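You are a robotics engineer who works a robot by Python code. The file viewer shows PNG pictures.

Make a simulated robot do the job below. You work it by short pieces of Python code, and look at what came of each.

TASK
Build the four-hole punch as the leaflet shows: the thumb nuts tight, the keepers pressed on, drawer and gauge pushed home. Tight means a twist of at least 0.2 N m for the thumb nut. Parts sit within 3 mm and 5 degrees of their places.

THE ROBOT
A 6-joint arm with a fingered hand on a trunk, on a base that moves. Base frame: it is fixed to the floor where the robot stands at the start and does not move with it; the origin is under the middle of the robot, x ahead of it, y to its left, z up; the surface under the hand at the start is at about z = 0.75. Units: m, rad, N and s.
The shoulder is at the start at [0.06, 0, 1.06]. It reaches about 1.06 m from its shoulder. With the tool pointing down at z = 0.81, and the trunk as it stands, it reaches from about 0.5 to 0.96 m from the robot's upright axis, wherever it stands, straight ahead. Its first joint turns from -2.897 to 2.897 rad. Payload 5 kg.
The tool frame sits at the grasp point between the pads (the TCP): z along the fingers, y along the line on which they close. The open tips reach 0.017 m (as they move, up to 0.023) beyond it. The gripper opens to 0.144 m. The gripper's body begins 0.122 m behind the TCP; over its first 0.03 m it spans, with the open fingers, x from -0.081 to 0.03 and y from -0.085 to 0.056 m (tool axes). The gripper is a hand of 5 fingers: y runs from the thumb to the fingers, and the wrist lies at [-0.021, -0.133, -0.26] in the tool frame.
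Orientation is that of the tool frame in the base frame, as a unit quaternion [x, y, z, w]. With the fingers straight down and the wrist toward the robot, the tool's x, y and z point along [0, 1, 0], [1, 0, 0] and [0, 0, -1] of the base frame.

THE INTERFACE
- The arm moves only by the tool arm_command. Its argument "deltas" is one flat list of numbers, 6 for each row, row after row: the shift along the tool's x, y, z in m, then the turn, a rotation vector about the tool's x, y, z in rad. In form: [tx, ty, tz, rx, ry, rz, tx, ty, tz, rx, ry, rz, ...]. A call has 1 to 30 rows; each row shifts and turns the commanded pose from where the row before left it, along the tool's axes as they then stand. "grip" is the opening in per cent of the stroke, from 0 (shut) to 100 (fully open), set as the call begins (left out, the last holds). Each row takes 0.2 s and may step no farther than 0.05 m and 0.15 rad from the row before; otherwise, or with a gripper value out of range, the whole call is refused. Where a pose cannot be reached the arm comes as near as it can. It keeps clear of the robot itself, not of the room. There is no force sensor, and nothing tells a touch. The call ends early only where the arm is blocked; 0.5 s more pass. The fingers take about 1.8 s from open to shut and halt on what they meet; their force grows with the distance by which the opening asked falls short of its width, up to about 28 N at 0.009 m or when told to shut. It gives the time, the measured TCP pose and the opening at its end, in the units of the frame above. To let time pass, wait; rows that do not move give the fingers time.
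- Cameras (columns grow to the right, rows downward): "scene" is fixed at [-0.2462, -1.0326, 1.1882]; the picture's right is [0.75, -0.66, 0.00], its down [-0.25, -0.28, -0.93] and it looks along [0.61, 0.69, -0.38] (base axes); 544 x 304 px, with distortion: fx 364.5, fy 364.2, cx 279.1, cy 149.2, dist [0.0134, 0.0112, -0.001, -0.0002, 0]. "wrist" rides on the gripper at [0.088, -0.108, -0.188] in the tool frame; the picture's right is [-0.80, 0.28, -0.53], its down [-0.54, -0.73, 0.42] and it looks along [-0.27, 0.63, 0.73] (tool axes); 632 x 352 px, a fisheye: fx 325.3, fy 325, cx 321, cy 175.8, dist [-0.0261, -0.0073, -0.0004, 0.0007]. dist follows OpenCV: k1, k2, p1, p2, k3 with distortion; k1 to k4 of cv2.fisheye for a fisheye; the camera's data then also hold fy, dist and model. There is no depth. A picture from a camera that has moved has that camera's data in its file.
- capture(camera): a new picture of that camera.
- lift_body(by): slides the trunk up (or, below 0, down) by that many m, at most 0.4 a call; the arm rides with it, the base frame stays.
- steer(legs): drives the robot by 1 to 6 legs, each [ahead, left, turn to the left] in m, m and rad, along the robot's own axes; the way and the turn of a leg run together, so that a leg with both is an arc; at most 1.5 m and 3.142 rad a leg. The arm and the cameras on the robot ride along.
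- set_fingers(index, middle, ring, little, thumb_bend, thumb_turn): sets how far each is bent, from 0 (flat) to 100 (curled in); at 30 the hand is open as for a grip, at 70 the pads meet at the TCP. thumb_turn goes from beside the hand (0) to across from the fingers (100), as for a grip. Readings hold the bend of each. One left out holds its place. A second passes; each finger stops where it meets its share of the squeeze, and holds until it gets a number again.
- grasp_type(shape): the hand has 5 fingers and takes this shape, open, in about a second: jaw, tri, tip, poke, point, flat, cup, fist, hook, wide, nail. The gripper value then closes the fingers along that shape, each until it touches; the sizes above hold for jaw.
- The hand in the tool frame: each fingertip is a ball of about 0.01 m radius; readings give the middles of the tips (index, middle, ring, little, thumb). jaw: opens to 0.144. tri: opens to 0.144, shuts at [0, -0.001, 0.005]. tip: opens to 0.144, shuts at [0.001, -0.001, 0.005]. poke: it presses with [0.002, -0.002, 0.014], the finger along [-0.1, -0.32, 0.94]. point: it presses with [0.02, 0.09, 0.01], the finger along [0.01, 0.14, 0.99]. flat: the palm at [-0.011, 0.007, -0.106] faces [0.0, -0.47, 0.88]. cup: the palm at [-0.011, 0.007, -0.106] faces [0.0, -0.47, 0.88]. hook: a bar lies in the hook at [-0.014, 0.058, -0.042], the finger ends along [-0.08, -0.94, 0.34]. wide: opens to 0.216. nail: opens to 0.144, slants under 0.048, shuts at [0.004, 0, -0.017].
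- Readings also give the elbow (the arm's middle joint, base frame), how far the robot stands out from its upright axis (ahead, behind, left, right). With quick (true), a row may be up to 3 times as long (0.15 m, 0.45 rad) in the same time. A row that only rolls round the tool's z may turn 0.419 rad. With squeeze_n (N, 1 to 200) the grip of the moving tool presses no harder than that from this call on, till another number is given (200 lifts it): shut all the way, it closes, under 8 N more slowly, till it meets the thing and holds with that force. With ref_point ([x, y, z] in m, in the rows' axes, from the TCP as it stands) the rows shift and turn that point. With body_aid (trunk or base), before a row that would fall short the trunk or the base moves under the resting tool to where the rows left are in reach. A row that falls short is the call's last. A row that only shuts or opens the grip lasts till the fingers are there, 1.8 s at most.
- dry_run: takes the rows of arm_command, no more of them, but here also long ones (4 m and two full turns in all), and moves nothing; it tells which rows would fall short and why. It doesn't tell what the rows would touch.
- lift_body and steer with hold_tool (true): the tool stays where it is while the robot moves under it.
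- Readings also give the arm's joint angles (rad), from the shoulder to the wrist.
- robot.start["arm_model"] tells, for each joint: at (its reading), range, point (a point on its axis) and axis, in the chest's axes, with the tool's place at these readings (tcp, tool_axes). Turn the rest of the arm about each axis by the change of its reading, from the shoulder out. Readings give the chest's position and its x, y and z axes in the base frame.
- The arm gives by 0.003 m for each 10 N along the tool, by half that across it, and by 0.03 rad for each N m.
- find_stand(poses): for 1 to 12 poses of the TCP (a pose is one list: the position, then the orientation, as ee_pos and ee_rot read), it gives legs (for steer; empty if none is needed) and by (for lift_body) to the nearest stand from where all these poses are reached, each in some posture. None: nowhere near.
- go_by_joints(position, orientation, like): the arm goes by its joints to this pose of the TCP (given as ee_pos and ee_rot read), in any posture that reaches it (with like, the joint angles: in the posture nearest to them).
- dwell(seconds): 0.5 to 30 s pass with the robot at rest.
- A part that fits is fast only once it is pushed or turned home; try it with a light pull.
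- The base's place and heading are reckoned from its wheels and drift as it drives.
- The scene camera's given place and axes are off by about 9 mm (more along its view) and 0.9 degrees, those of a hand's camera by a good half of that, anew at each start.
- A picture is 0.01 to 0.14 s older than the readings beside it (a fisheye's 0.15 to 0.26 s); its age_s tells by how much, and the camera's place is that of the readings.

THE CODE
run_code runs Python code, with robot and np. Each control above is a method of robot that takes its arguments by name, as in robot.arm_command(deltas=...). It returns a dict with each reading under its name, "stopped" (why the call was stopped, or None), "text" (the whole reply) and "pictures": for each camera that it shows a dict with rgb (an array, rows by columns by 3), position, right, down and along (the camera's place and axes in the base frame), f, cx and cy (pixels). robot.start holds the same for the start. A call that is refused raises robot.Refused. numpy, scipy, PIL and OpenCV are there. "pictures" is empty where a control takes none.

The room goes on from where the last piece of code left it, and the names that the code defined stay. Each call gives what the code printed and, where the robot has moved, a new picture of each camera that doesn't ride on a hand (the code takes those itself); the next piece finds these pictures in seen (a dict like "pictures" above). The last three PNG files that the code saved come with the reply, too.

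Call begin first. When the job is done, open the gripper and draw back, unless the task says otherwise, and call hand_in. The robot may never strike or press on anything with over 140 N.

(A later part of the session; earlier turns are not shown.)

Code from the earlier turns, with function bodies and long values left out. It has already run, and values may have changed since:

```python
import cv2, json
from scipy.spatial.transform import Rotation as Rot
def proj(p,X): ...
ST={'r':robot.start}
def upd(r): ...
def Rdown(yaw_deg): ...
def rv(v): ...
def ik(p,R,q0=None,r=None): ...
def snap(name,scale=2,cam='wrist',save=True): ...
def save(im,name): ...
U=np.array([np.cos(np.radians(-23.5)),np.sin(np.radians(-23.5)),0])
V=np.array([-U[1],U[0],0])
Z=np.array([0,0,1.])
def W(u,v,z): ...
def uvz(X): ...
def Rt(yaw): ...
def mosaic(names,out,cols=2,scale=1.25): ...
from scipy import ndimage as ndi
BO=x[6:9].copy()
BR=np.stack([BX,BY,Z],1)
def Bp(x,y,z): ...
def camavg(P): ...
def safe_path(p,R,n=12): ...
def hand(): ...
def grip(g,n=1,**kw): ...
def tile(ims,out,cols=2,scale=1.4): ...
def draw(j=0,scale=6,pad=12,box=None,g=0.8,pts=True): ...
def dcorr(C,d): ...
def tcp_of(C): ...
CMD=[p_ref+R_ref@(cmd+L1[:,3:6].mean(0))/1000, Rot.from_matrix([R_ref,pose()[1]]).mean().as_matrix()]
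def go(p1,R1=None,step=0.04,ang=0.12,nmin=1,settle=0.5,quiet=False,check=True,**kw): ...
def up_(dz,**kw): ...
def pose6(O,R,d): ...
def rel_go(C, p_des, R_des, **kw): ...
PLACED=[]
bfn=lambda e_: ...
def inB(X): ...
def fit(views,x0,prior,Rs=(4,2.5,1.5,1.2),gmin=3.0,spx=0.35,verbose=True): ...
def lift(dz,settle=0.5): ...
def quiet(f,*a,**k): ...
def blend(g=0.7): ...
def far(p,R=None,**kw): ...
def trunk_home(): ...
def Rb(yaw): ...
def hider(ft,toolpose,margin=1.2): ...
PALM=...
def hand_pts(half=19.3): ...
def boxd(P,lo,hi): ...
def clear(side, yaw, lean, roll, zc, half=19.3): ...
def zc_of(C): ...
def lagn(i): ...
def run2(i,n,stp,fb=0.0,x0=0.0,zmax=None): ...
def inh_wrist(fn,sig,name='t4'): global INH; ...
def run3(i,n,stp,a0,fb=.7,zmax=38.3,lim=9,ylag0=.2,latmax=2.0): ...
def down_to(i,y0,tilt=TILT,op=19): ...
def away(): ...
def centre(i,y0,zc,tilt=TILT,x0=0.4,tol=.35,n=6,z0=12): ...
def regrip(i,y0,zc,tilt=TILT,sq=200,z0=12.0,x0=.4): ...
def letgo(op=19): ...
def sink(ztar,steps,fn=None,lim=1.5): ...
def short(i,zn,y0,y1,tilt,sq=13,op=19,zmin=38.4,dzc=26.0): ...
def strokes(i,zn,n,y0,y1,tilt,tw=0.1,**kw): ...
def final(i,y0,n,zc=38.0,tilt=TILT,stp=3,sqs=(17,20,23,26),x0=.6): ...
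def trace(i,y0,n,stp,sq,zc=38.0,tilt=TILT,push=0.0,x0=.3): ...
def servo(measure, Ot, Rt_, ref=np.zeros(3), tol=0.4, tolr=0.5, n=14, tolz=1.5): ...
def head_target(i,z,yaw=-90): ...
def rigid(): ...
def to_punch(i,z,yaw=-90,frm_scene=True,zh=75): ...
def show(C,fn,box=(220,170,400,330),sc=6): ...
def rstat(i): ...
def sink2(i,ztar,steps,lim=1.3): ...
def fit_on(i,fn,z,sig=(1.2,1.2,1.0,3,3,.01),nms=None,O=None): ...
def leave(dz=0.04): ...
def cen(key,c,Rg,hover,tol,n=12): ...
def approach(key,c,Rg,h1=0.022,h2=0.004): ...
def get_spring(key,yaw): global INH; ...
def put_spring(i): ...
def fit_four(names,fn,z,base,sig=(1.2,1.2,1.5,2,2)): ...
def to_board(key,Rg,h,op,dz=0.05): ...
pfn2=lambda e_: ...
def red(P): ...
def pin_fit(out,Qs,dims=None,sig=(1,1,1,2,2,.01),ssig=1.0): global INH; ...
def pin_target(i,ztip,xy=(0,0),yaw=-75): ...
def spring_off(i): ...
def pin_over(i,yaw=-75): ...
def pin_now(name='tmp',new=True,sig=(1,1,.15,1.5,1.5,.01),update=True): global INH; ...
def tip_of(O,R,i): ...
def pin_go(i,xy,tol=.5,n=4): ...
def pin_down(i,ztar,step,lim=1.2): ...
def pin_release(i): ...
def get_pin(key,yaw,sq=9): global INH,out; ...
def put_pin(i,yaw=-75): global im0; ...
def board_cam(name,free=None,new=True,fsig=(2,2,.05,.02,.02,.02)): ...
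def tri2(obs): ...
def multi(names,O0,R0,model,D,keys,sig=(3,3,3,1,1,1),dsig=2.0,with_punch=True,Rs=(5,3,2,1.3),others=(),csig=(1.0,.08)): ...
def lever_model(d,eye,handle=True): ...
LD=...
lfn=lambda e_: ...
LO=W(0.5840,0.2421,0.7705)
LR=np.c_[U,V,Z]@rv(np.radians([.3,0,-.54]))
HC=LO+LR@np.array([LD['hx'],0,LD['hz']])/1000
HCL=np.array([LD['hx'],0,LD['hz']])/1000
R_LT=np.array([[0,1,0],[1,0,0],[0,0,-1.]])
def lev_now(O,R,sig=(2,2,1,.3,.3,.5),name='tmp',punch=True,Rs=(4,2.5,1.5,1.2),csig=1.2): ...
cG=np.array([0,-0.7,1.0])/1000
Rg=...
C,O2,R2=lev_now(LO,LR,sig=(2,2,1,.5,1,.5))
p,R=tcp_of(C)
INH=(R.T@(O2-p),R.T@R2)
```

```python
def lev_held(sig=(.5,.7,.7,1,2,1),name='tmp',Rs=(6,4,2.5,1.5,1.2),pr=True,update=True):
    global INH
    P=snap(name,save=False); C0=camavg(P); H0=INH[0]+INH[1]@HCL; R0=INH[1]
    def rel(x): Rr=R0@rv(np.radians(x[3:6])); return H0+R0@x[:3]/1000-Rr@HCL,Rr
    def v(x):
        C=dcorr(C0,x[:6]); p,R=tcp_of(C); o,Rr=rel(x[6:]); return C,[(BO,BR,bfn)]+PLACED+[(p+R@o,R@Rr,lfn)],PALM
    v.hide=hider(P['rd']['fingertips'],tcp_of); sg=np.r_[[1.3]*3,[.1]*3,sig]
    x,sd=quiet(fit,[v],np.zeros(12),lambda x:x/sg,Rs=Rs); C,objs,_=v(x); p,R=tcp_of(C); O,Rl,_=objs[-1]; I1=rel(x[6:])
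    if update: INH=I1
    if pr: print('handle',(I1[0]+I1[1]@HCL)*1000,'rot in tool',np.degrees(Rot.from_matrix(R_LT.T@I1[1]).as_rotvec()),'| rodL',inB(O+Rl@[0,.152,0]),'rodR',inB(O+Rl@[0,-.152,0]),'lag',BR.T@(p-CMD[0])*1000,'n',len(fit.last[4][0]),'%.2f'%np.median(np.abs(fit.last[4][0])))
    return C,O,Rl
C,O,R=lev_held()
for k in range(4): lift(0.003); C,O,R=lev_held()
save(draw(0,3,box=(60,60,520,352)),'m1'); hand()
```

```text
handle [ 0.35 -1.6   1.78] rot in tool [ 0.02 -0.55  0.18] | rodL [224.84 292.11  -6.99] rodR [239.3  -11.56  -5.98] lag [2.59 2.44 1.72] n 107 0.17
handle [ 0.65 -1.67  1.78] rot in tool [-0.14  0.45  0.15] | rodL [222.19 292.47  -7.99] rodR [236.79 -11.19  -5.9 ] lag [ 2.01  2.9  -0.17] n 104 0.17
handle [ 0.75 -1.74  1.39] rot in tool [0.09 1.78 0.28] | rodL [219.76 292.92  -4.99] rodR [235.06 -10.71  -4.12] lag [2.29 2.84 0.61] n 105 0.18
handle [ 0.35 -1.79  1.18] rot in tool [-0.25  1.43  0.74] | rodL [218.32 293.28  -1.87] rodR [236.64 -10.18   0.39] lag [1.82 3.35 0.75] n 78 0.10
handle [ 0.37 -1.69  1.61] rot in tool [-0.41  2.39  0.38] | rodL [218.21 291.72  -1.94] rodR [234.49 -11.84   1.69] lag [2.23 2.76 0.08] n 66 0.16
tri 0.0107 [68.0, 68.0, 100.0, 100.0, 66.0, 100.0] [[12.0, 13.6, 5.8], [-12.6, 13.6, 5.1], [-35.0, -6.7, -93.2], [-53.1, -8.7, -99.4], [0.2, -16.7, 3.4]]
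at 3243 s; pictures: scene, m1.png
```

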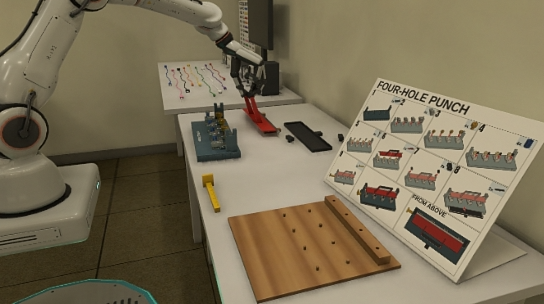

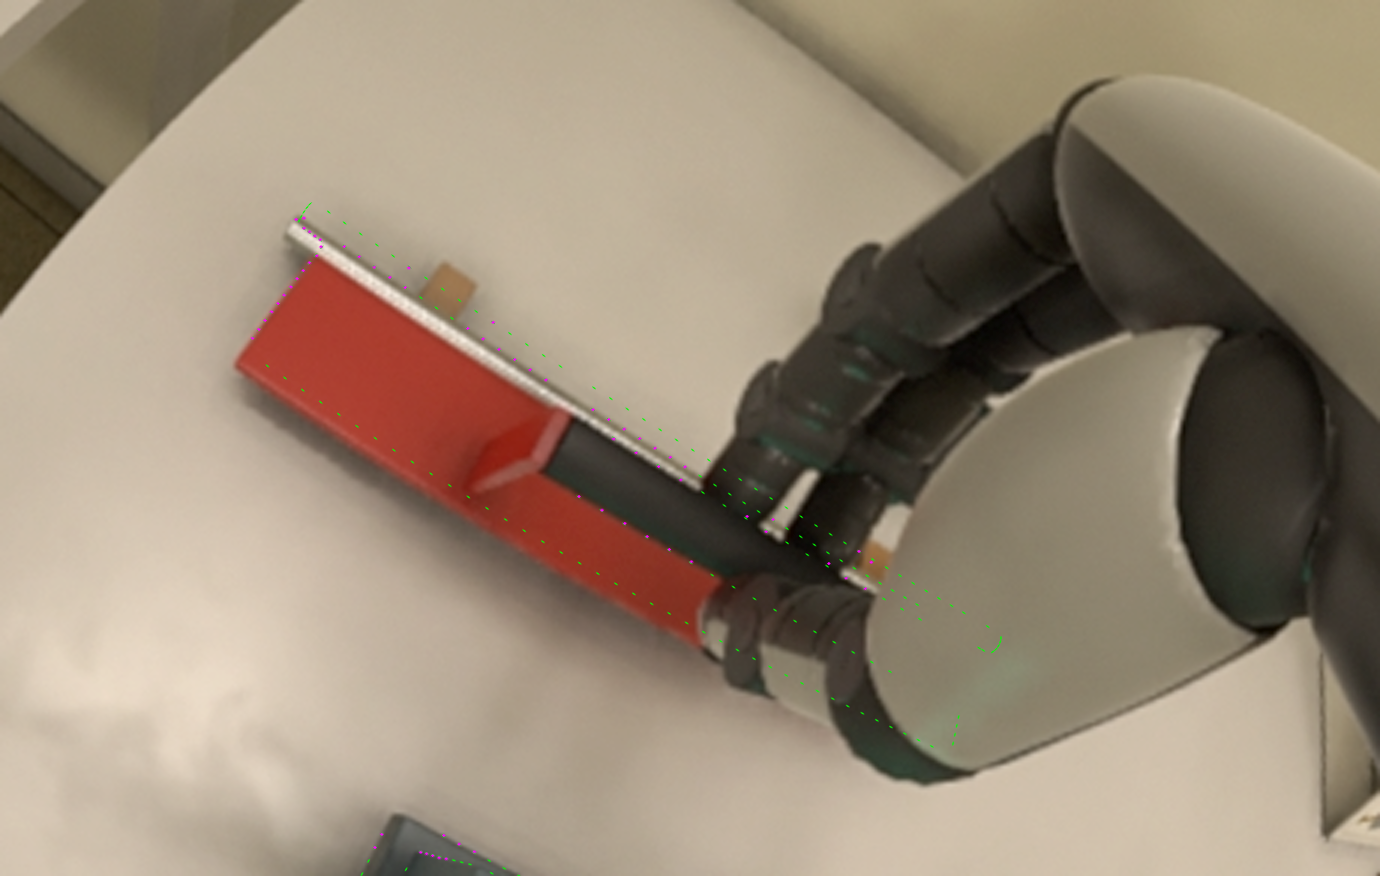

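```python
def lev_search(P,rng=np.arange(-3,50,.5)):
    global INH
    C=camavg(P); p,R=tcp_of(C); H0=INH[0]+INH[1]@HCL; im=P['rgb'].astype(np.float32); rg=cv2.GaussianBlur((im[...,0]-im[...,1])/(im[...,0]+20),(0,0),.8); best=[]
    th0=np.degrees(Rot.from_matrix(R_LT.T@INH[1]).as_rotvec())[1]; hd=hider(P['rd']['fingertips'],tcp_of)
    ys=np.linspace(70,140,15)
    for th in rng:
        Rr=INH[1]@rv([0,np.radians(th-th0),0]); o=H0-Rr@HCL; s=0
        for x_,sgn in ((LD['px']+1.5,1),(LD['px']-2,-1),(-6.5,1),(-2,-1)):
            X=p+(o+np.c_[np.full(15,x_),ys,np.full(15,2.)]/1000@Rr.T)@R.T; uv=proj(C,X).astype(np.float32); s+=sgn*cv2.remap(rg,uv[:,:1],uv[:,1:],cv2.INTER_LINEAR).mean()
        best.append(s)
    th=rng[int(np.argmax(best))]; Rr=INH[1]@rv([0,np.radians(th-th0),0]); INH=(H0-Rr@HCL,Rr); return th,max(best)
def lev_track(**kw):
    P=snap('ls',save=False); th,s=lev_search(P); print('search %.1f %.2f'%(th,s),end=' '); return lev_held(Rs=(3,2,1.5,1.2),**kw)
C,O,R=lev_track(); print(uvz(O)*1000)
def arc(deg):
    C,O,R=quiet(lev_held,Rs=(2,1.5,1.2)); Hc=O+R@HCL; H2=O+rv(R[:,1]*np.radians(deg))@(Hc-O); go(CMD[0]+H2-Hc,step=.004,quiet=True); C,O,R=lev_track(); print('   rod',uvz(O)*1000); return C,O,R
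for k in range(3): C,O,R=arc(5)
save(draw(0,3,box=(60,60,520,352)),'m1'); hand()
```

```text
search 6.0 0.69 handle [ 0.23 -1.47  2.13] rot in tool [0.02 6.03 0.26] | rodL [212.34 291.84  -5.77] rodR [227.9  -11.78  -4.45] lag [2.2  2.76 0.09] n 99 0.30
[572.45 243.46 771.53]
search 11.0 0.63 handle [-0.91 -1.76  1.86] rot in tool [ 0.18 10.44  0.94] | rodL [210.02 292.36  -3.53] rodR [229.1  -11.06  -3.6 ] lag [0.85 3.3  0.75] n 73 0.17
   rod [571.93 244.12 773.07]
go err [2.2 3.1 2.4] [-0.03 -0.02  0.01]
search 13.0 0.66 handle [-1.33 -2.17  1.52] rot in tool [ 0.12 14.09 -0.16] | rodL [214.53 291.2   -1.56] rodR [227.87 -12.53  -1.04] lag [0.04 3.44 1.42] n 76 0.28
   rod [573.49 242.7  775.34]
search 19.5 0.60 handle [-1.67 -4.15  1.83] rot in tool [ 0.8  18.85 -0.31] | rodL [213.29 290.71   0.31] rodR [225.51 -13.05  -1.95] lag [-0.28  2.47  2.  ] n 100 0.27
   rod [571.66 242.31 775.82]
tri 0.0081 [67.0, 69.0, 100.0, 100.0, 66.0, 100.0] [[13.1, 12.9, 6.1], [-12.0, 12.6, 5.3], [-35.0, -6.7, -93.2], [-53.1, -8.7, -99.4], [1.5, -17.0, 3.3]]
at 3247 s; pictures: scene, m1.png
```

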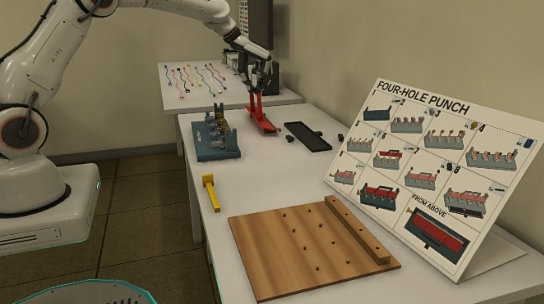

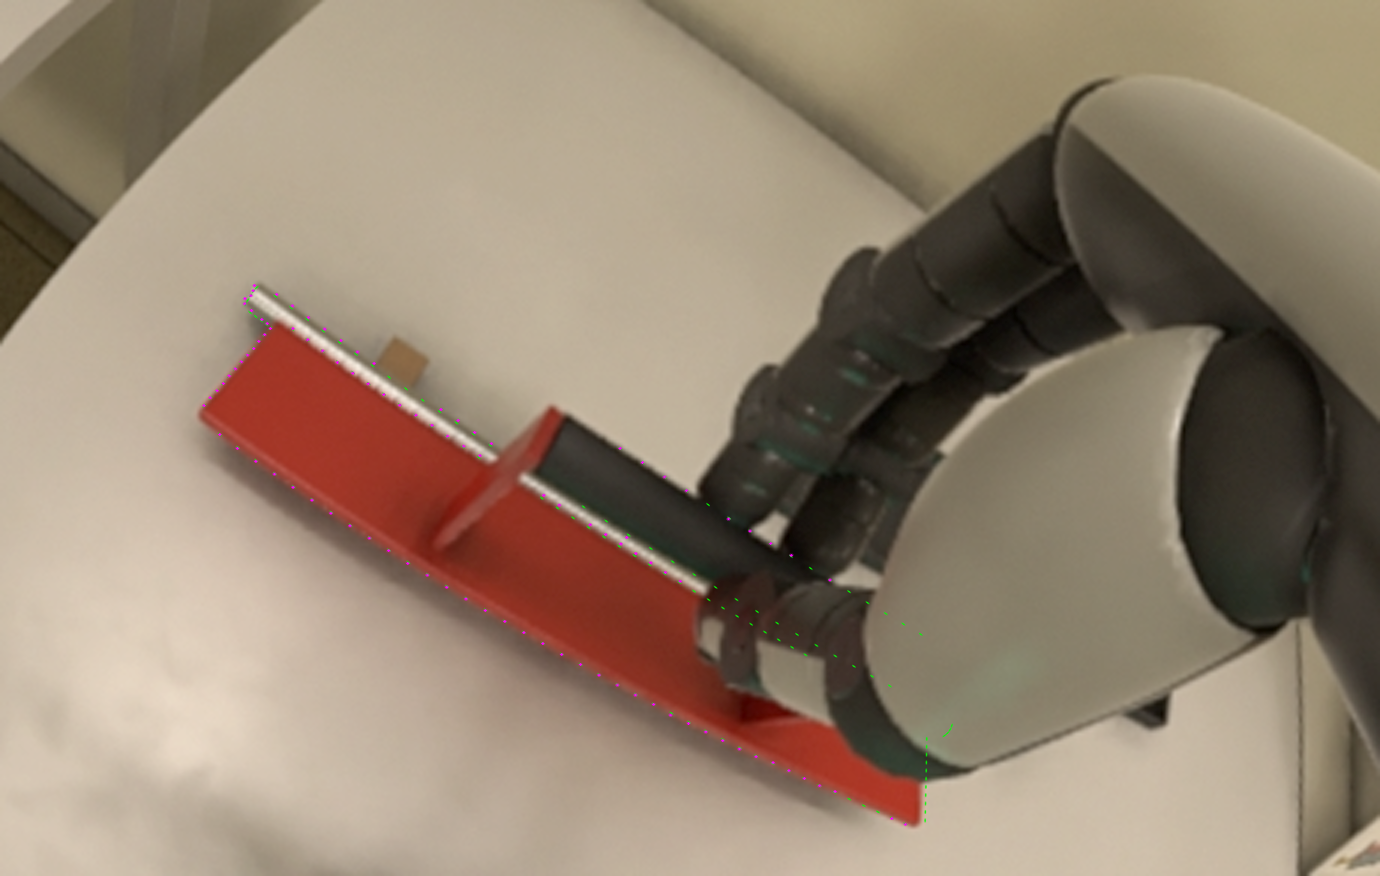

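```python
LD.update(pz=2.,pt=4.,px=-55.3)
H0=INH[0]+INH[1]@HCL; H0[1]=-.002; H0[0]=-.0005; INH=(H0-INH[1]@HCL,INH[1]); lev_held.__defaults__=((.5,.3,.5,1,2,1),'tmp',(6,4,2.5,1.5,1.2),True,True)
C,O,R=lev_track(); print(uvz(O)*1000)
C,O,R=arc(5); C,O,R=arc(4)
for k in range(2): lift(0.005); C,O,R=lev_track(); print('   rod',uvz(O)*1000)
save(draw(0,3,box=(40,80,500,352)),'m1'); hand()
```

```text
search 19.5 0.54 handle [-0.55 -3.58  2.45] rot in tool [ 0.37 18.56 -0.47] | rodL [214.66 290.91  -1.3 ] rodR [226.43 -12.88  -1.15] lag [-0.28  2.47  2.  ] n 104 0.18
[572.82 242.42 775.41]
search 16.0 0.41 handle [-0.7  -3.82  2.39] rot in tool [-0.46 16.29 -0.9 ] | rodL [231.77 289.1    1.98] rodR [241.54 -14.74   6.09] lag [1.11 1.99 1.96] n 52 0.51
   rod [588.79 239.62 780.67]
search 19.5 0.40 handle [-0.75 -4.41  2.59] rot in tool [-0.75 19.52 -0.5 ] | rodL [231.2  290.06   0.88] rodR [243.64 -13.66   6.3 ] lag [1.01 3.13 1.18] n 58 0.42
   rod [589.61 240.6  780.22]
search 20.0 0.40 handle [-0.78 -5.01  2.88] rot in tool [-1.34 19.04  0.22] | rodL [228.49 287.59   4.95] rodR [245.16 -15.86  13.03] lag [-0.    1.23  1.51] n 49 0.25
   rod [588.88 238.3  785.63]
search 20.0 0.40 handle [-0.82 -4.84  2.76] rot in tool [-1.77 20.14  0.27] | rodL [227.26 287.56   8.19] rodR [244.56 -15.81  18.06] lag [1.06 2.   1.3 ] n 66 0.49
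   rod [587.96 238.37 789.76]
tri 0.0001 [70.0, 71.0, 100.0, 100.0, 72.0, 100.0] [[11.7, 5.0, 5.3], [-11.8, 3.8, 4.3], [-36.1, -6.1, -92.5], [-52.1, -6.2, -101.2], [0.7, -4.5, 3.4]]
at 3253 s; pictures: scene, m1.png
```

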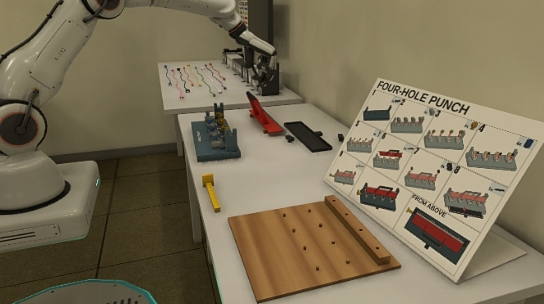

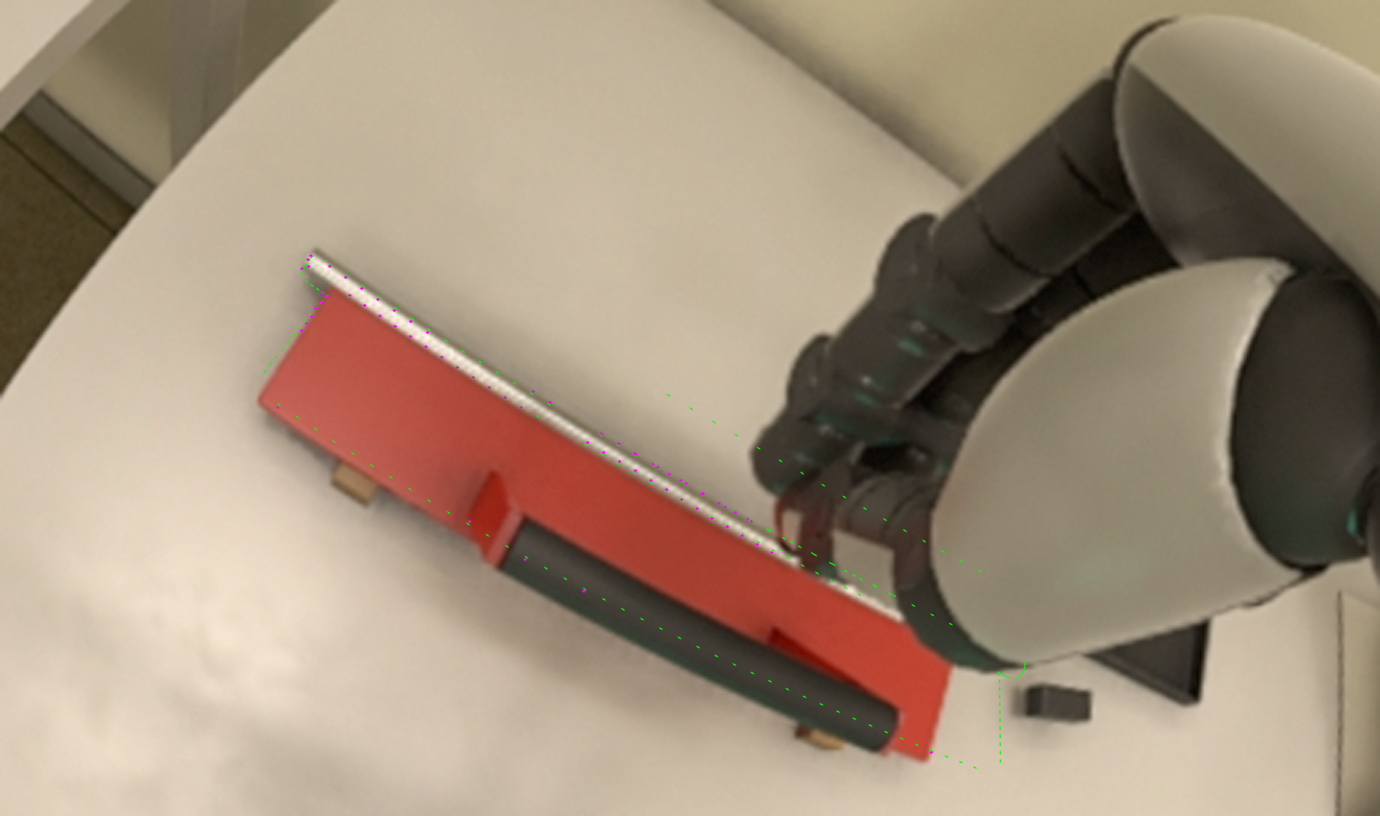

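```python
blend(.7); up_(0.05,quiet=True); trunk_home(); grip(30)
names3=[]
for k,(u,v,z,yw) in enumerate([(0.50,0.22,0.96,-45),(0.52,0.05,0.93,25),(0.53,-0.02,0.93,0)]):
    far(W(u,v,z),Rt(yw),quiet=True); snap('lx%d'%k,save=False); names3.append('lx%d'%k)
mosaic(['lv4','lx0','lv2','lx1','lv0','lx2'],'m1',cols=2,scale=1.4)
```

```text
go err [-0.1  0.6 -4.6] [-0.32 -0.17 -0.37]
at 3265 s; pictures: scene, m1.png
```

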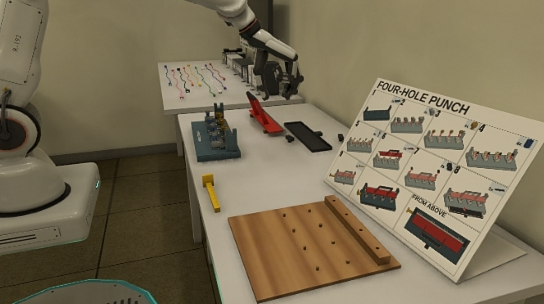

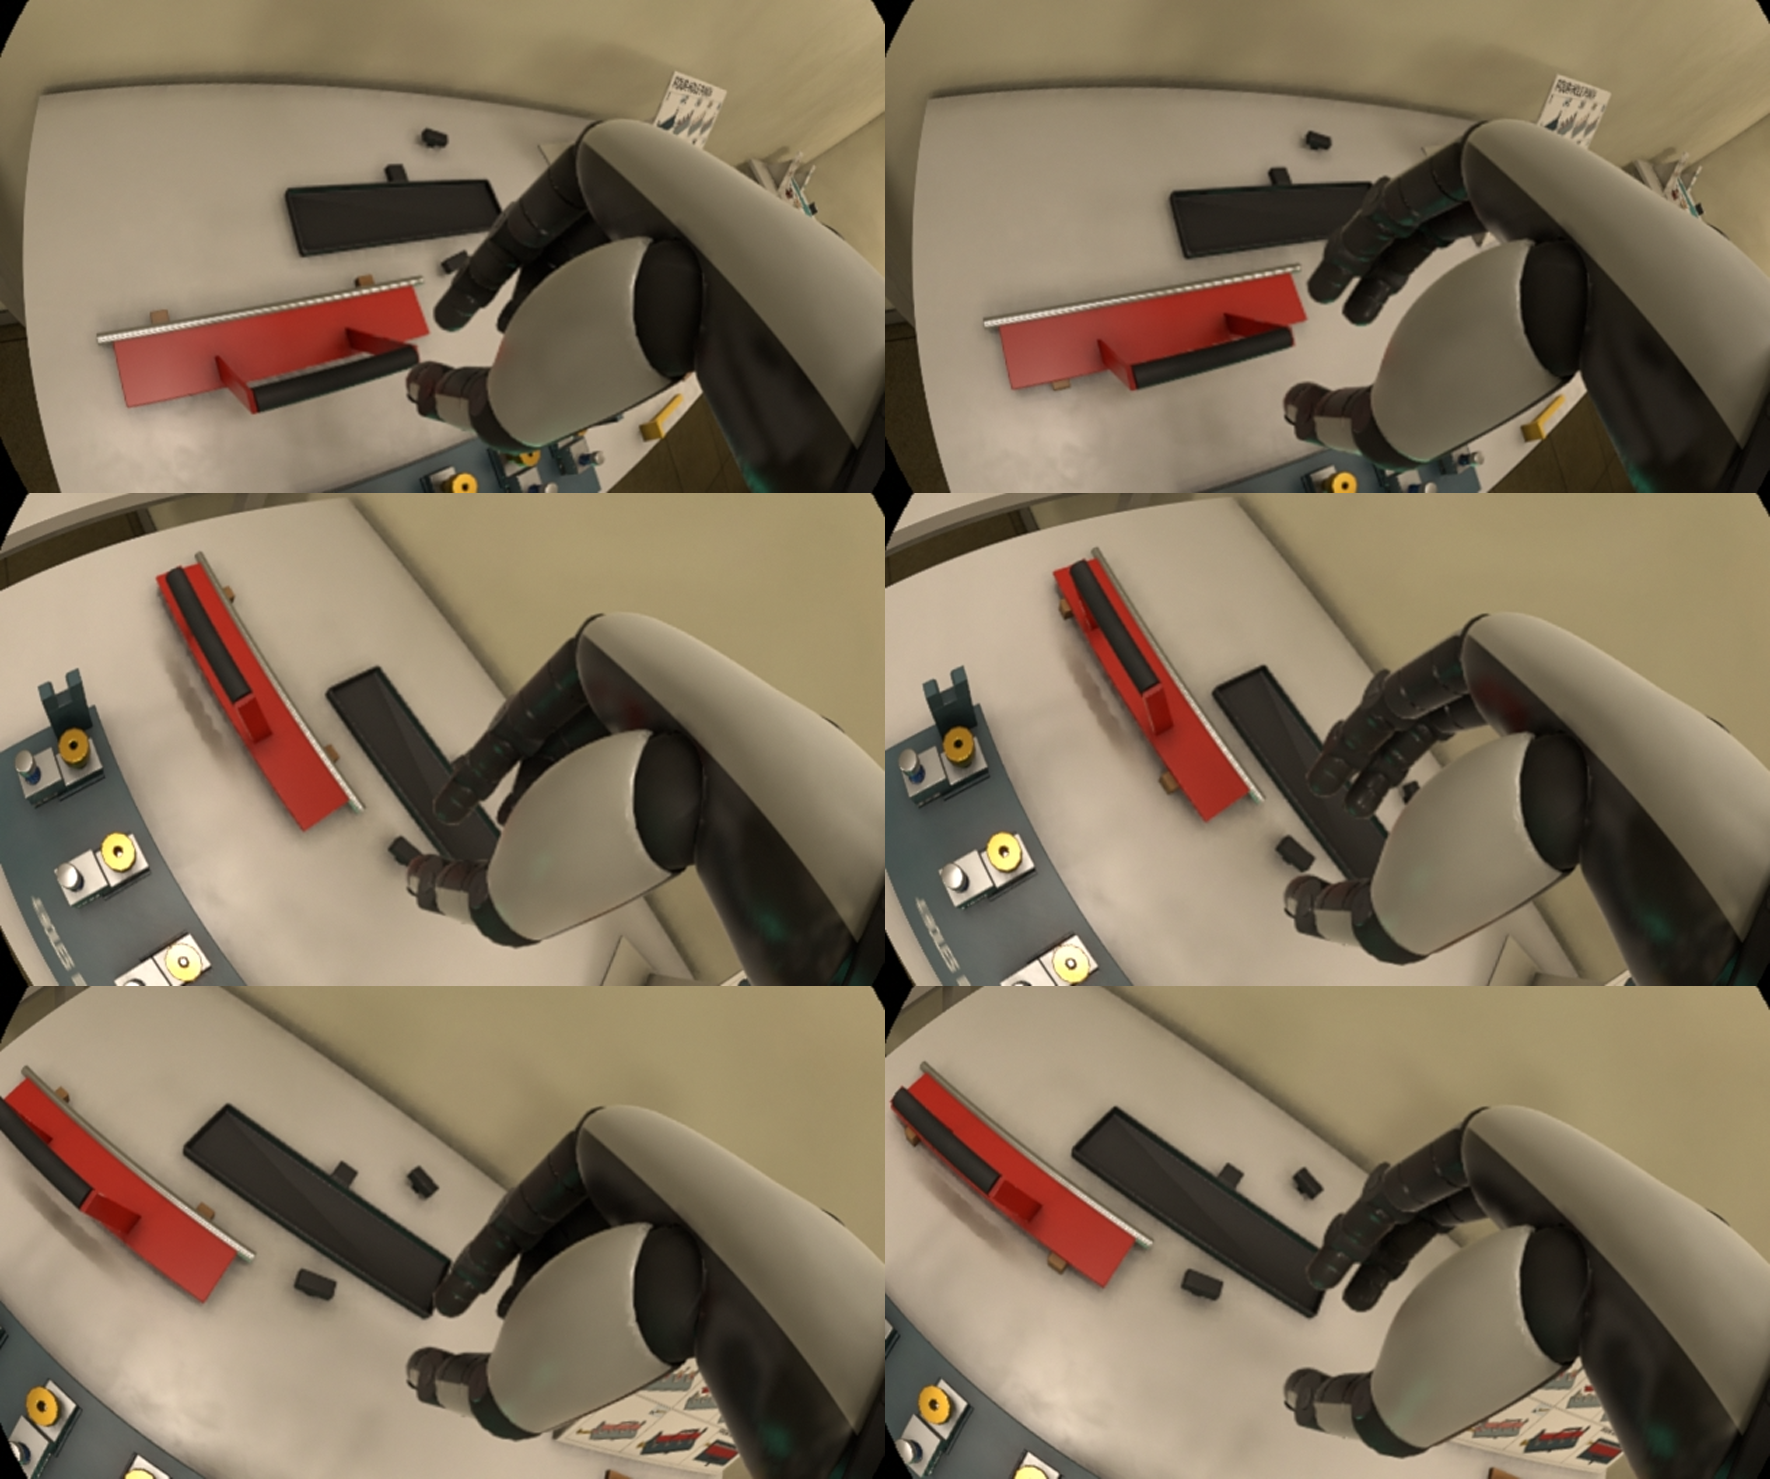

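```python
a,e1=tri2([('lx0',((985-885)/1.4,323/1.4)),('lx1',((1095-885)/1.4,(550-493)/1.4)),('lx2',((922-885)/1.4,(1065-986)/1.4))])
b,e2=tri2([('lx0',((1300-885)/1.4,268/1.4)),('lx1',((1260-885)/1.4,(800-493)/1.4)),('lx2',((1151-885)/1.4,(1243-986)/1.4))])
c,e3=tri2([('lx0',((1306-885)/1.4,319/1.4)),('lx1',((1207-885)/1.4,(821-493)/1.4)),('lx2',((1104-885)/1.4,(1287-986)/1.4))])
print(uvz(a)*1000,uvz(b)*1000,uvz(c)*1000,e1,e2,e3)
ey=a-b; ey[2]=0; ey/=np.linalg.norm(ey); R0=np.c_[np.cross(ey,Z),ey,Z]
LO,LR,_=multi(names3,(a+b)/2,R0,lever_model,LD,[],sig=(3,3,2,.5,3,1),Rs=(6,4,2.5,1.5,1.2))
tile([draw(0,3,box=(60,170,320,310)),draw(1,3,box=(90,30,290,250)),draw(2,3,box=(0,40,210,240))],'m1',cols=3,scale=.8)
```

```text
[597.15 398.63 770.6 ] [594.73  83.92 773.5 ] [541.53  96.64 770.16] [0.3, 0.7, 0.6] [0.3, 0.7, 1.0] [0.2, 0.6, 0.4]
fit n [362, 695, 305] med|r| [0.23, 0.21, 0.13]
{}
at [598.9  241.78 769.83] rot [ 0.31 -0.11 -0.05] sd [0.11 0.11 0.24 0.09 0.04 0.05]
at 3265 s; pictures: m1.png
```

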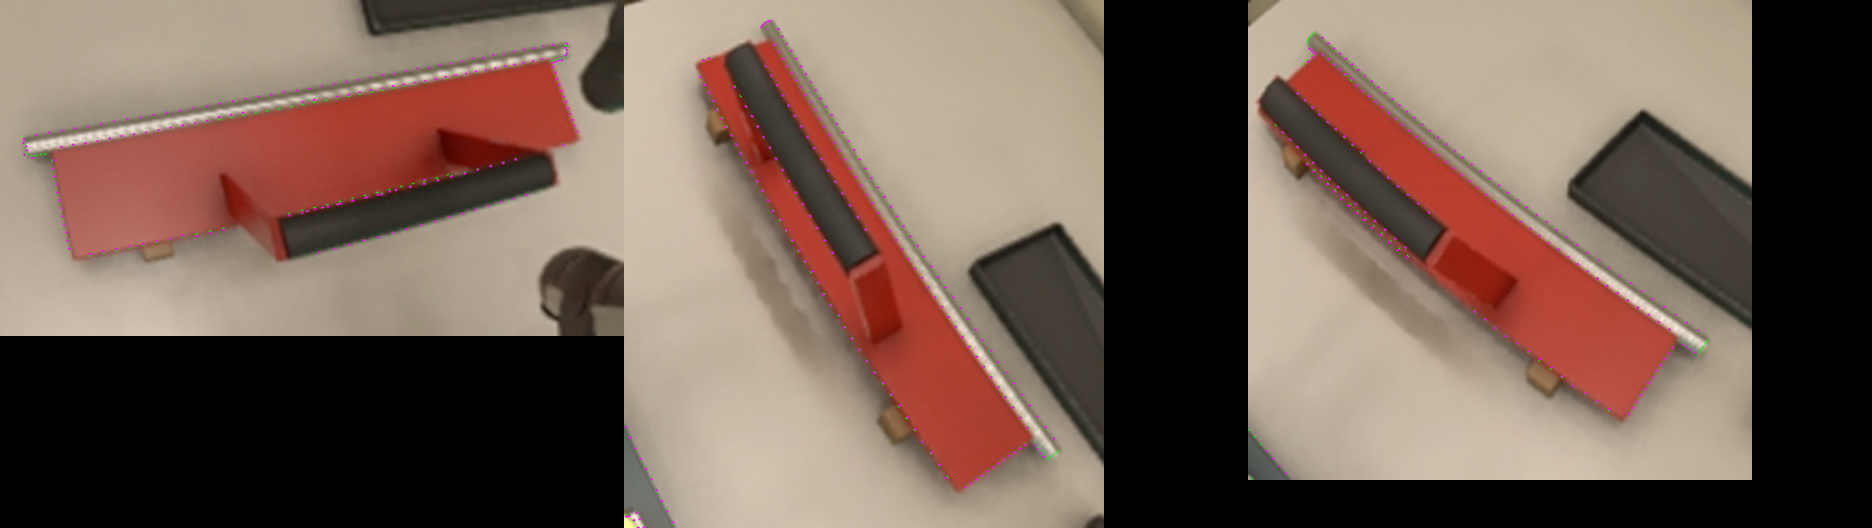

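```python
HC=LO+LR@HCL; Rg=LR@R_LT; Rg=Rdown(np.degrees(np.arctan2(Rg[1,1],Rg[0,1]))); cG=np.array([0,-0.3,-14.0])/1000
far(W(0.50,0.12,0.97),Rg,quiet=True); far(HC+Z*0.06,Rg,quiet=True)
C,O2,R2=lev_now(LO,LR); rel_go(C,O2+R2@HCL-Rg@cG+Z*.025,Rg,step=.015,quiet=True)
for it in range(7):
    C,O2,R2=quiet(lev_now,LO,LR); p,R=tcp_of(C); e=R.T@(O2+R2@HCL-p)-cG-[0,0,.025]; print(e*1000)
    if np.hypot(*e[:2])<0.0008: break
    go(CMD[0]+R@e*.7+Z*.002,quiet=True,settle=0); go(CMD[0]-Z*.002,quiet=True)
lift(-((R.T@(O2+R2@HCL-p))[2]-cG[2])); C,O2,R2=lev_now(LO,LR); p,R=tcp_of(C); print('handle in tool',R.T@(O2+R2@HCL-p)*1000); im0=draw(0,2,box=(60,60,520,352))
grip(0,squeeze_n=12); upd(robot.dwell(seconds=.5)); hand(); grip(0,n=2,squeeze_n=200); upd(robot.dwell(seconds=.5)); hand()
C,O2,R2=lev_now(LO,LR,sig=(2,2,1,.5,2,.5)); p,R=tcp_of(C); INH=(R.T@(O2-p),R.T@R2); print('handle in tool',R.T@(O2+R2@HCL-p)*1000,'lag',(p-CMD[0])*1000); tile([im0,draw(0,2,box=(60,60,520,352))],'m1',scale=1)
```

```text
go err [-2.1  0.7 -3.1] [-0.13  0.19 -0.12]
fit n [150] med|r| [0.1]
cam [ 0.92 -0.07 -0.84  0.03 -0.01 -0.01] lever [-0.7   0.13  0.56 -0.21 -0.09  0.01] sd [0.51 0.5  0.82 0.25 0.1  0.16]
[-0.03 -0.51  1.54]
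fit n [119] med|r| [0.15]
cam [ 0.17 -0.32  0.03  0.02 -0.01 -0.  ] lever [-0.78  0.64 -0.02 -0.2  -0.   -0.02] sd [1.07 1.05 0.8  0.23 0.1  0.18]
handle in tool [  0.    -1.36 -13.42]
tri 0.0003 [70.0, 71.0, 100.0, 100.0, 71.0, 100.0] [[12.6, 5.9, 6.5], [-12.0, 6.0, 3.9], [-36.4, -6.7, -91.9], [-52.1, -7.8, -99.7], [0.2, -8.9, 3.4]]
tri 0.0003 [70.0, 71.0, 100.0, 100.0, 71.0, 100.0] [[11.1, 5.6, 5.9], [-13.2, 5.4, 3.4], [-36.0, -5.7, -93.4], [-52.8, -7.2, -100.0], [-0.6, -7.3, 2.8]]
fit n [27] med|r| [0.43]
cam [ 0.56 -0.   -0.24 -0.02  0.    0.04] lever [-1.43 -0.61  0.17  0.61  1.02 -0.83] sd [1.19 1.08 0.91 0.42 0.15 0.31]
handle in tool [ -1.71   0.02 -13.94] lag [1.33 0.61 1.31]
at 3277 s; pictures: scene, m1.png
```

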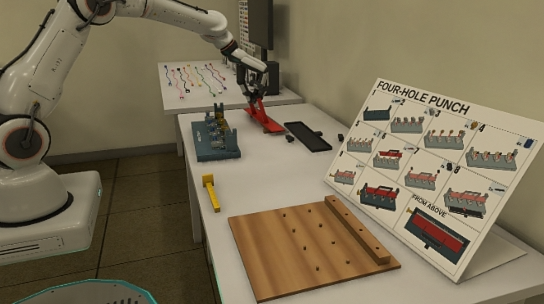

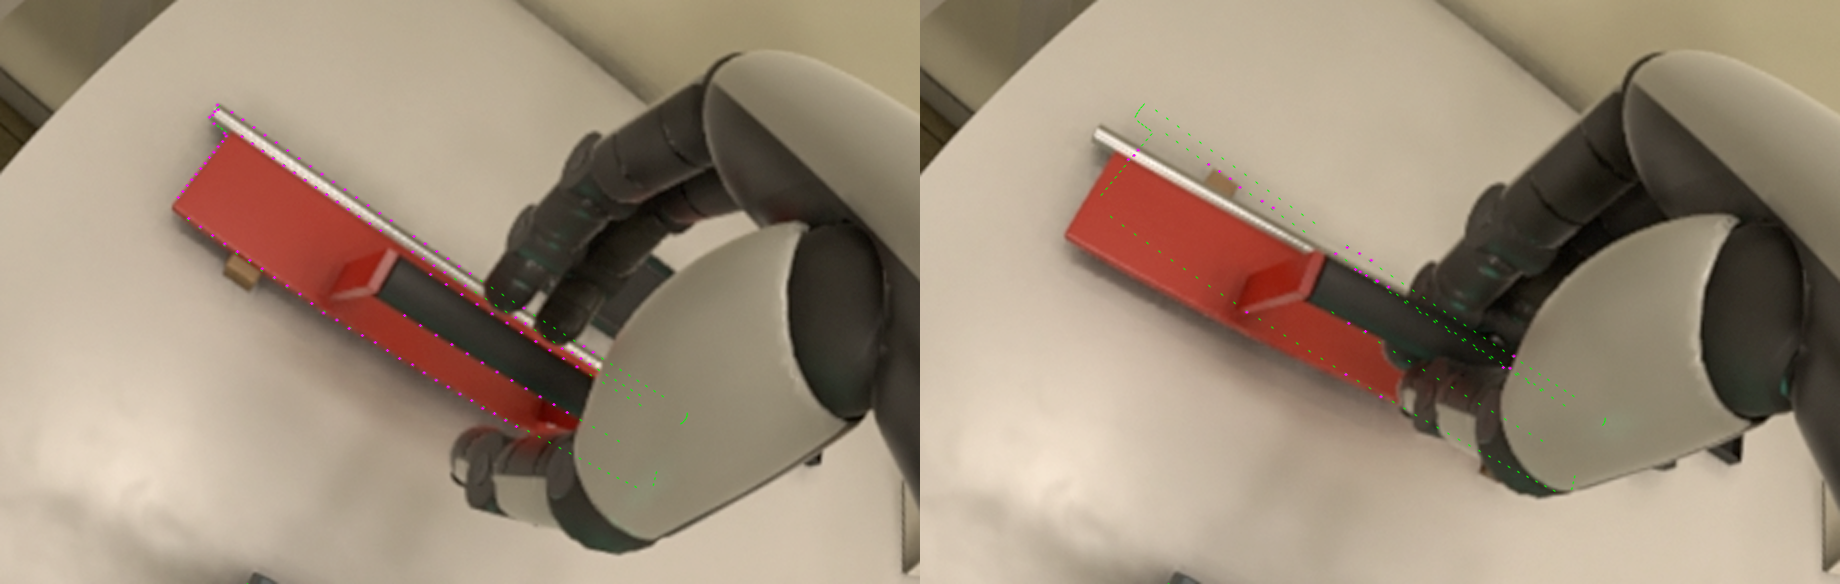

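```python
from scipy.optimize import least_squares
def lev_search(P,H0=None,ths=None,yws=(-8,-4,0,4,8),hs=(3,2,3)):
    global INH
    C=camavg(P); p,R=tcp_of(C); im=P['rgb'].astype(np.float32); rg=cv2.GaussianBlur((im[...,0]-im[...,1])/(im[...,0]+20),(0,0),.6); mask=(rg>0.36).astype(np.uint8)
    sd=(cv2.distanceTransform(1-mask,cv2.DIST_L2,5)-cv2.distanceTransform(mask,cv2.DIST_L2,5)).astype(np.float32); sd-=np.sign(sd)*.5
    H0=(INH[0]+INH[1]@HCL)*1000 if H0 is None else np.array(H0,float); r0=np.degrees(Rot.from_matrix(R_LT.T@INH[1]).as_rotvec())
    X=np.r_[np.c_[np.full(14,LD['px']),np.linspace(10,142,14),np.full(14,-2.)],np.c_[np.linspace(-52,-8,8),np.full(8,LD['pl']),np.full(8,2.)],np.c_[np.full(9,-4.),np.linspace(85,142,9),np.full(9,2.7)]]
    def pose_(x): Rr=R_LT@rv([0,0,np.radians(x[5])])@rv([np.radians(x[3]),0,0])@rv([0,np.radians(x[4]),0]); return x[:3]/1000-Rr@HCL,Rr
    def res(x):
        o,Rr=pose_(x); uv=proj(C,p+(o+X@Rr.T/1000)@R.T); d=ndi.map_coordinates(sd,[uv[:,1],uv[:,0]],order=1,mode='nearest')
        return np.r_[d,(x[:3]-H0)/hs,x[3]/2]
    best=None
    for th in (ths if ths is not None else r0[1]+np.array([-6,0,6,12])):
        for yw in yws:
            s=least_squares(res,np.r_[H0,0,th,yw],loss='soft_l1',diff_step=None,x_scale=1,max_nfev=30,jac=lambda x:np.array([(res(x+.1*e)-res(x-.1*e))/.2 for e in np.eye(6)]).T)
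            if best is None or s.cost<best.cost: best=s
    INH=pose_(best.x); return best.x,best.cost
def lev_track(H0=None,**kw):
    P=snap('ls',save=False); x,s=lev_search(P,H0); print('search',x,'%.1f'%s); return lev_held(Rs=(2.5,1.8,1.3),**kw)
lev_held.__defaults__=((1,1,1,1,2,1),'tmp',(6,4,2.5,1.5,1.2),True,True)
C,O,R=lev_track((0,-1,-19)); print(uvz(O)*1000); save(draw(0,3,box=(40,80,500,352)),'m1')
```

```text
search [  0.37  -0.56 -18.99   0.39   3.69   6.55] 1.3
handle [ -0.57  -0.01 -19.31] rot in tool [0.45 3.72 6.71] | rodL [212.62 298.36  -2.92] rodR [264.48  -1.17  -6.65] lag [0.41 0.9  1.56] n 66 0.18
[591.37 250.91 771.85]
at 3277 s; pictures: m1.png
```

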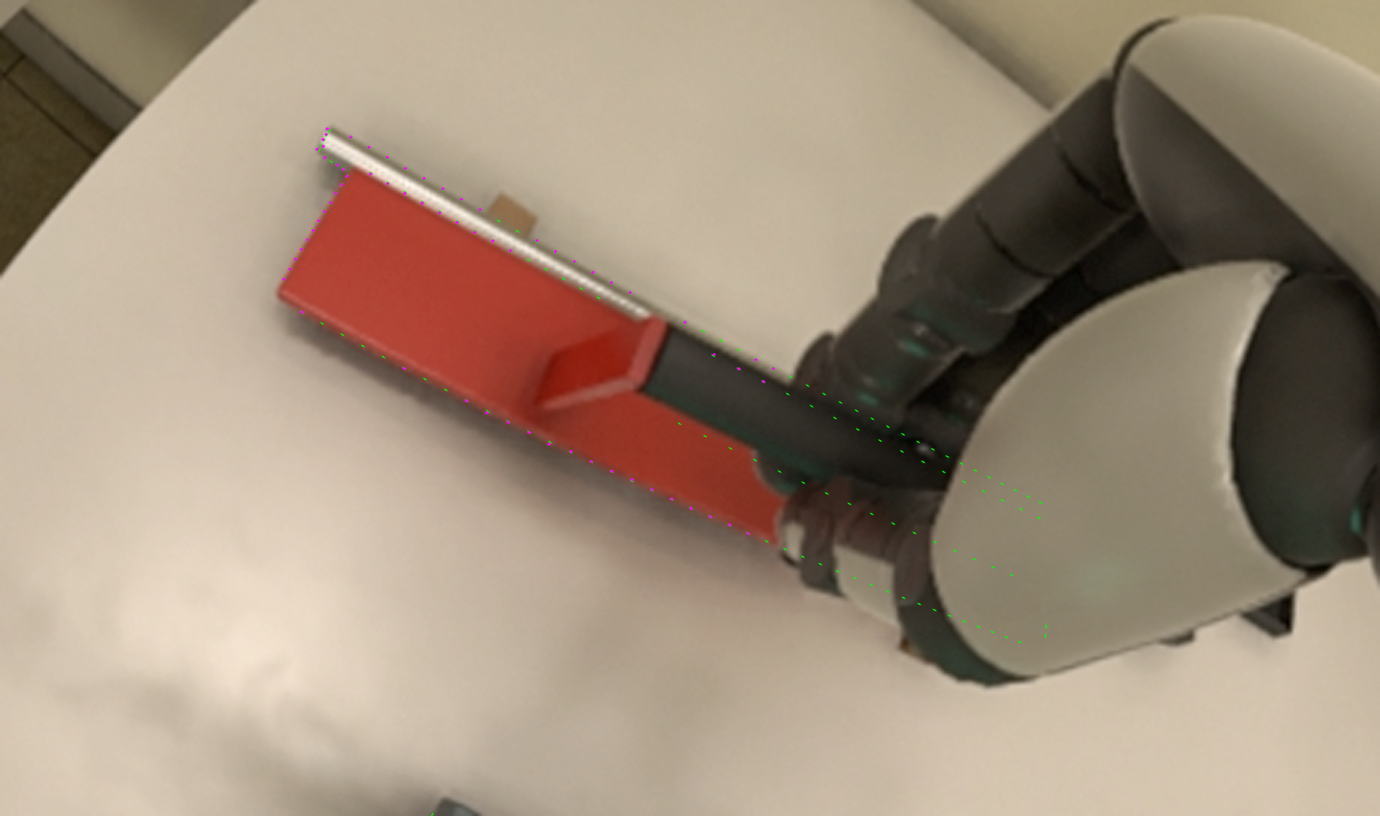

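```python
def arc(deg,up=0.0):
    C,O,R=quiet(lev_held,Rs=(2,1.5,1.2)); Hc=O+R@HCL; ax=CMD[1][:,0]; H2=O+rv(ax*np.radians(deg))@(Hc-O); quiet(go,CMD[0]+H2-Hc+Z*up,step=.003,quiet=True); C,O,R=lev_track(); print('   rod',uvz(O)*1000,ST['r']['gripper_width']); return C,O,R
for k in range(5):
    C,O,R=arc(5)
    if ST['r']['gripper_width']>0.005 or len(fit.last[4][0])<45: print('check'); break
save(draw(0,3,box=(40,80,500,352)),'m1'); hand()
```

```text
search [ -1.58  -0.23 -19.93   2.46  11.08  16.46] 1.4
handle [ -2.18  -0.08 -20.56] rot in tool [ 1.12 11.47 16.69] | rodL [178.48 300.58   0.24] rodR [283.07  15.56 -15.43] lag [ 0.8  -0.5  -0.42] n 73 0.11
   rod [584.18 260.82 769.04] 0.0003
search [ -1.99   0.05 -21.21   2.94  17.84  17.7 ] 1.8
handle [ -2.41   0.12 -21.41] rot in tool [ 0.33 18.08 18.03] | rodL [173.49 297.48   1.66] rodR [284.41  14.93 -15.19] lag [1.95 0.04 1.21] n 82 0.14
   rod [582.24 259.08 769.87] 0.0003
search [ -3.6    0.07 -22.5    2.54  22.66  16.02] 1.3
handle [ -4.75   0.6  -22.02] rot in tool [-0.05 22.99 16.38] | rodL [178.58 292.25   1.88] rodR [280.51   6.33 -14.84] lag [ 0.87 -0.61  1.3 ] n 92 0.17
   rod [582.42 252.14 770.16] 0.0003
search [ -3.7   -0.34 -20.74   3.47  24.07  15.33] 1.9
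handle [ -4.93   0.58 -21.28] rot in tool [ 0.7  24.79 15.91] | rodL [187.06 293.52   4.58] rodR [285.22   6.61 -17.17] lag [ 0.87 -0.62  0.77] n 96 0.16
   rod [589.04 252.52 770.34] 0.0003
search [ -4.57  -0.44 -21.72   3.65  25.47  14.93] 2.4
handle [ -5.24   0.7  -21.66] rot in tool [ 0.61 25.84 15.93] | rodL [195.94 294.5    6.65] rodR [294.26   7.66 -15.21] lag [1.33 0.66 0.93] n 97 0.12
   rod [598.05 252.99 772.35] 0.0003
tri 0.0003 [71.0, 72.0, 100.0, 100.0, 71.0, 100.0] [[6.7, 5.4, 6.4], [-12.7, 3.9, 2.7], [-36.0, -5.7, -93.4], [-52.8, -7.2, -100.0], [-2.6, -6.7, 3.4]]
at 3286 s; pictures: scene, m1.png
```

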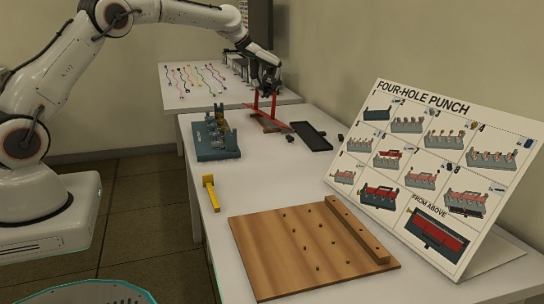

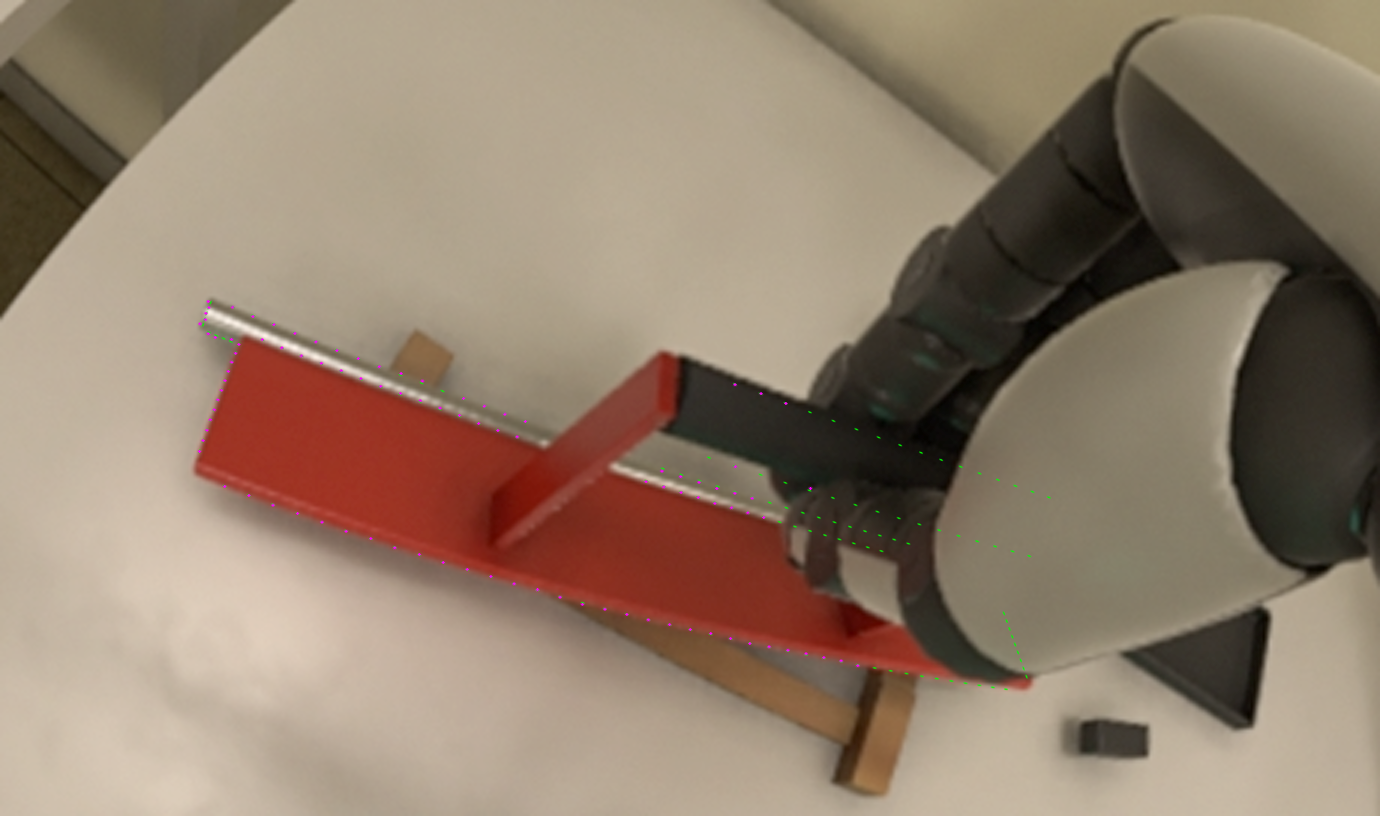

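```python
def lev_track(H0=None,yws=None,**kw):
    y0=np.degrees(Rot.from_matrix(R_LT.T@INH[1]).as_rotvec())[2]
    P=snap('ls',save=False); x,s=lev_search(P,H0,yws=yws or (y0,y0-5,y0-10,y0+5,0)); print('search',x,'%.1f'%s); return lev_held(Rs=(2.5,1.8,1.3),**kw)
for k in range(5):
    lift(0.005); C,O,R=lev_track(); print('   rod',uvz(O)*1000,(np.array(ST['r']['fingertips'])[[0,1,4]]*1000).ravel())
    if ST['r']['gripper_width']>0.005 or len(fit.last[4][0])<45: print('check'); break
save(draw(0,3,box=(40,80,500,352)),'m1')
```

```text
search [ -4.57  -0.07 -22.23   3.41  25.41  15.22] 2.8
handle [ -5.27   0.8  -21.8 ] rot in tool [ 0.37 25.6  16.12] | rodL [195.57 293.9   11.6 ] rodR [294.62   7.22  -9.07] lag [0.8  0.43 1.29] n 100 0.14
   rod [598.02 252.47 777.9 ] [  6.7   5.4   6.4 -12.7   3.9   2.7  -2.6  -6.7   3.4]
search [ -5.15   0.47 -22.82   3.66  25.54  15.49] 2.5
handle [ -5.7    1.78 -23.68] rot in tool [ 0.36 25.97 16.58] | rodL [194.65 293.2   18.65] rodR [296.33   7.51  -2.86] lag [1.18 0.3  1.21] n 102 0.14
   rod [598.4  252.24 784.53] [  6.7   5.4   6.4 -12.7   3.9   2.7  -2.6  -6.7   3.4]
search [ -5.44   1.2  -26.03   3.76  26.54  15.51] 2.7
handle [ -5.43   1.49 -24.32] rot in tool [ 0.28 26.1  16.59] | rodL [193.68 293.99  23.42] rodR [295.31   8.26   2.19] lag [0.72 1.02 0.55] n 99 0.13
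   rod [597.45 253.07 789.44] [  6.7   5.4   6.4 -12.7   3.9   2.7  -2.6  -6.7   3.4]
search [ -4.62   0.47 -25.28   3.31  25.83  15.6 ] 2.0
handle [ -5.22   1.47 -24.38] rot in tool [ 0.11 25.97 16.55] | rodL [194.91 293.25  29.1 ] rodR [296.89   7.57   8.86] lag [1.76 0.34 1.62] n 99 0.12
   rod [598.81 252.28 795.62] [  6.7   5.4   6.4 -12.7   3.9   2.7  -2.6  -6.7   3.4]
search [ -4.99   1.55 -26.92   3.52  26.43  15.75] 2.3
handle [ -5.33   1.43 -24.54] rot in tool [ 0.19 25.84 16.62] | rodL [193.54 294.07  33.54] rodR [295.89   8.55  12.82] lag [0.54 1.1  0.62] n 101 0.11
   rod [597.68 253.24 799.82] [  6.7   5.4   6.4 -12.7   3.9   2.7  -2.6  -6.7   3.4]
at 3293 s; pictures: scene, m1.png
```

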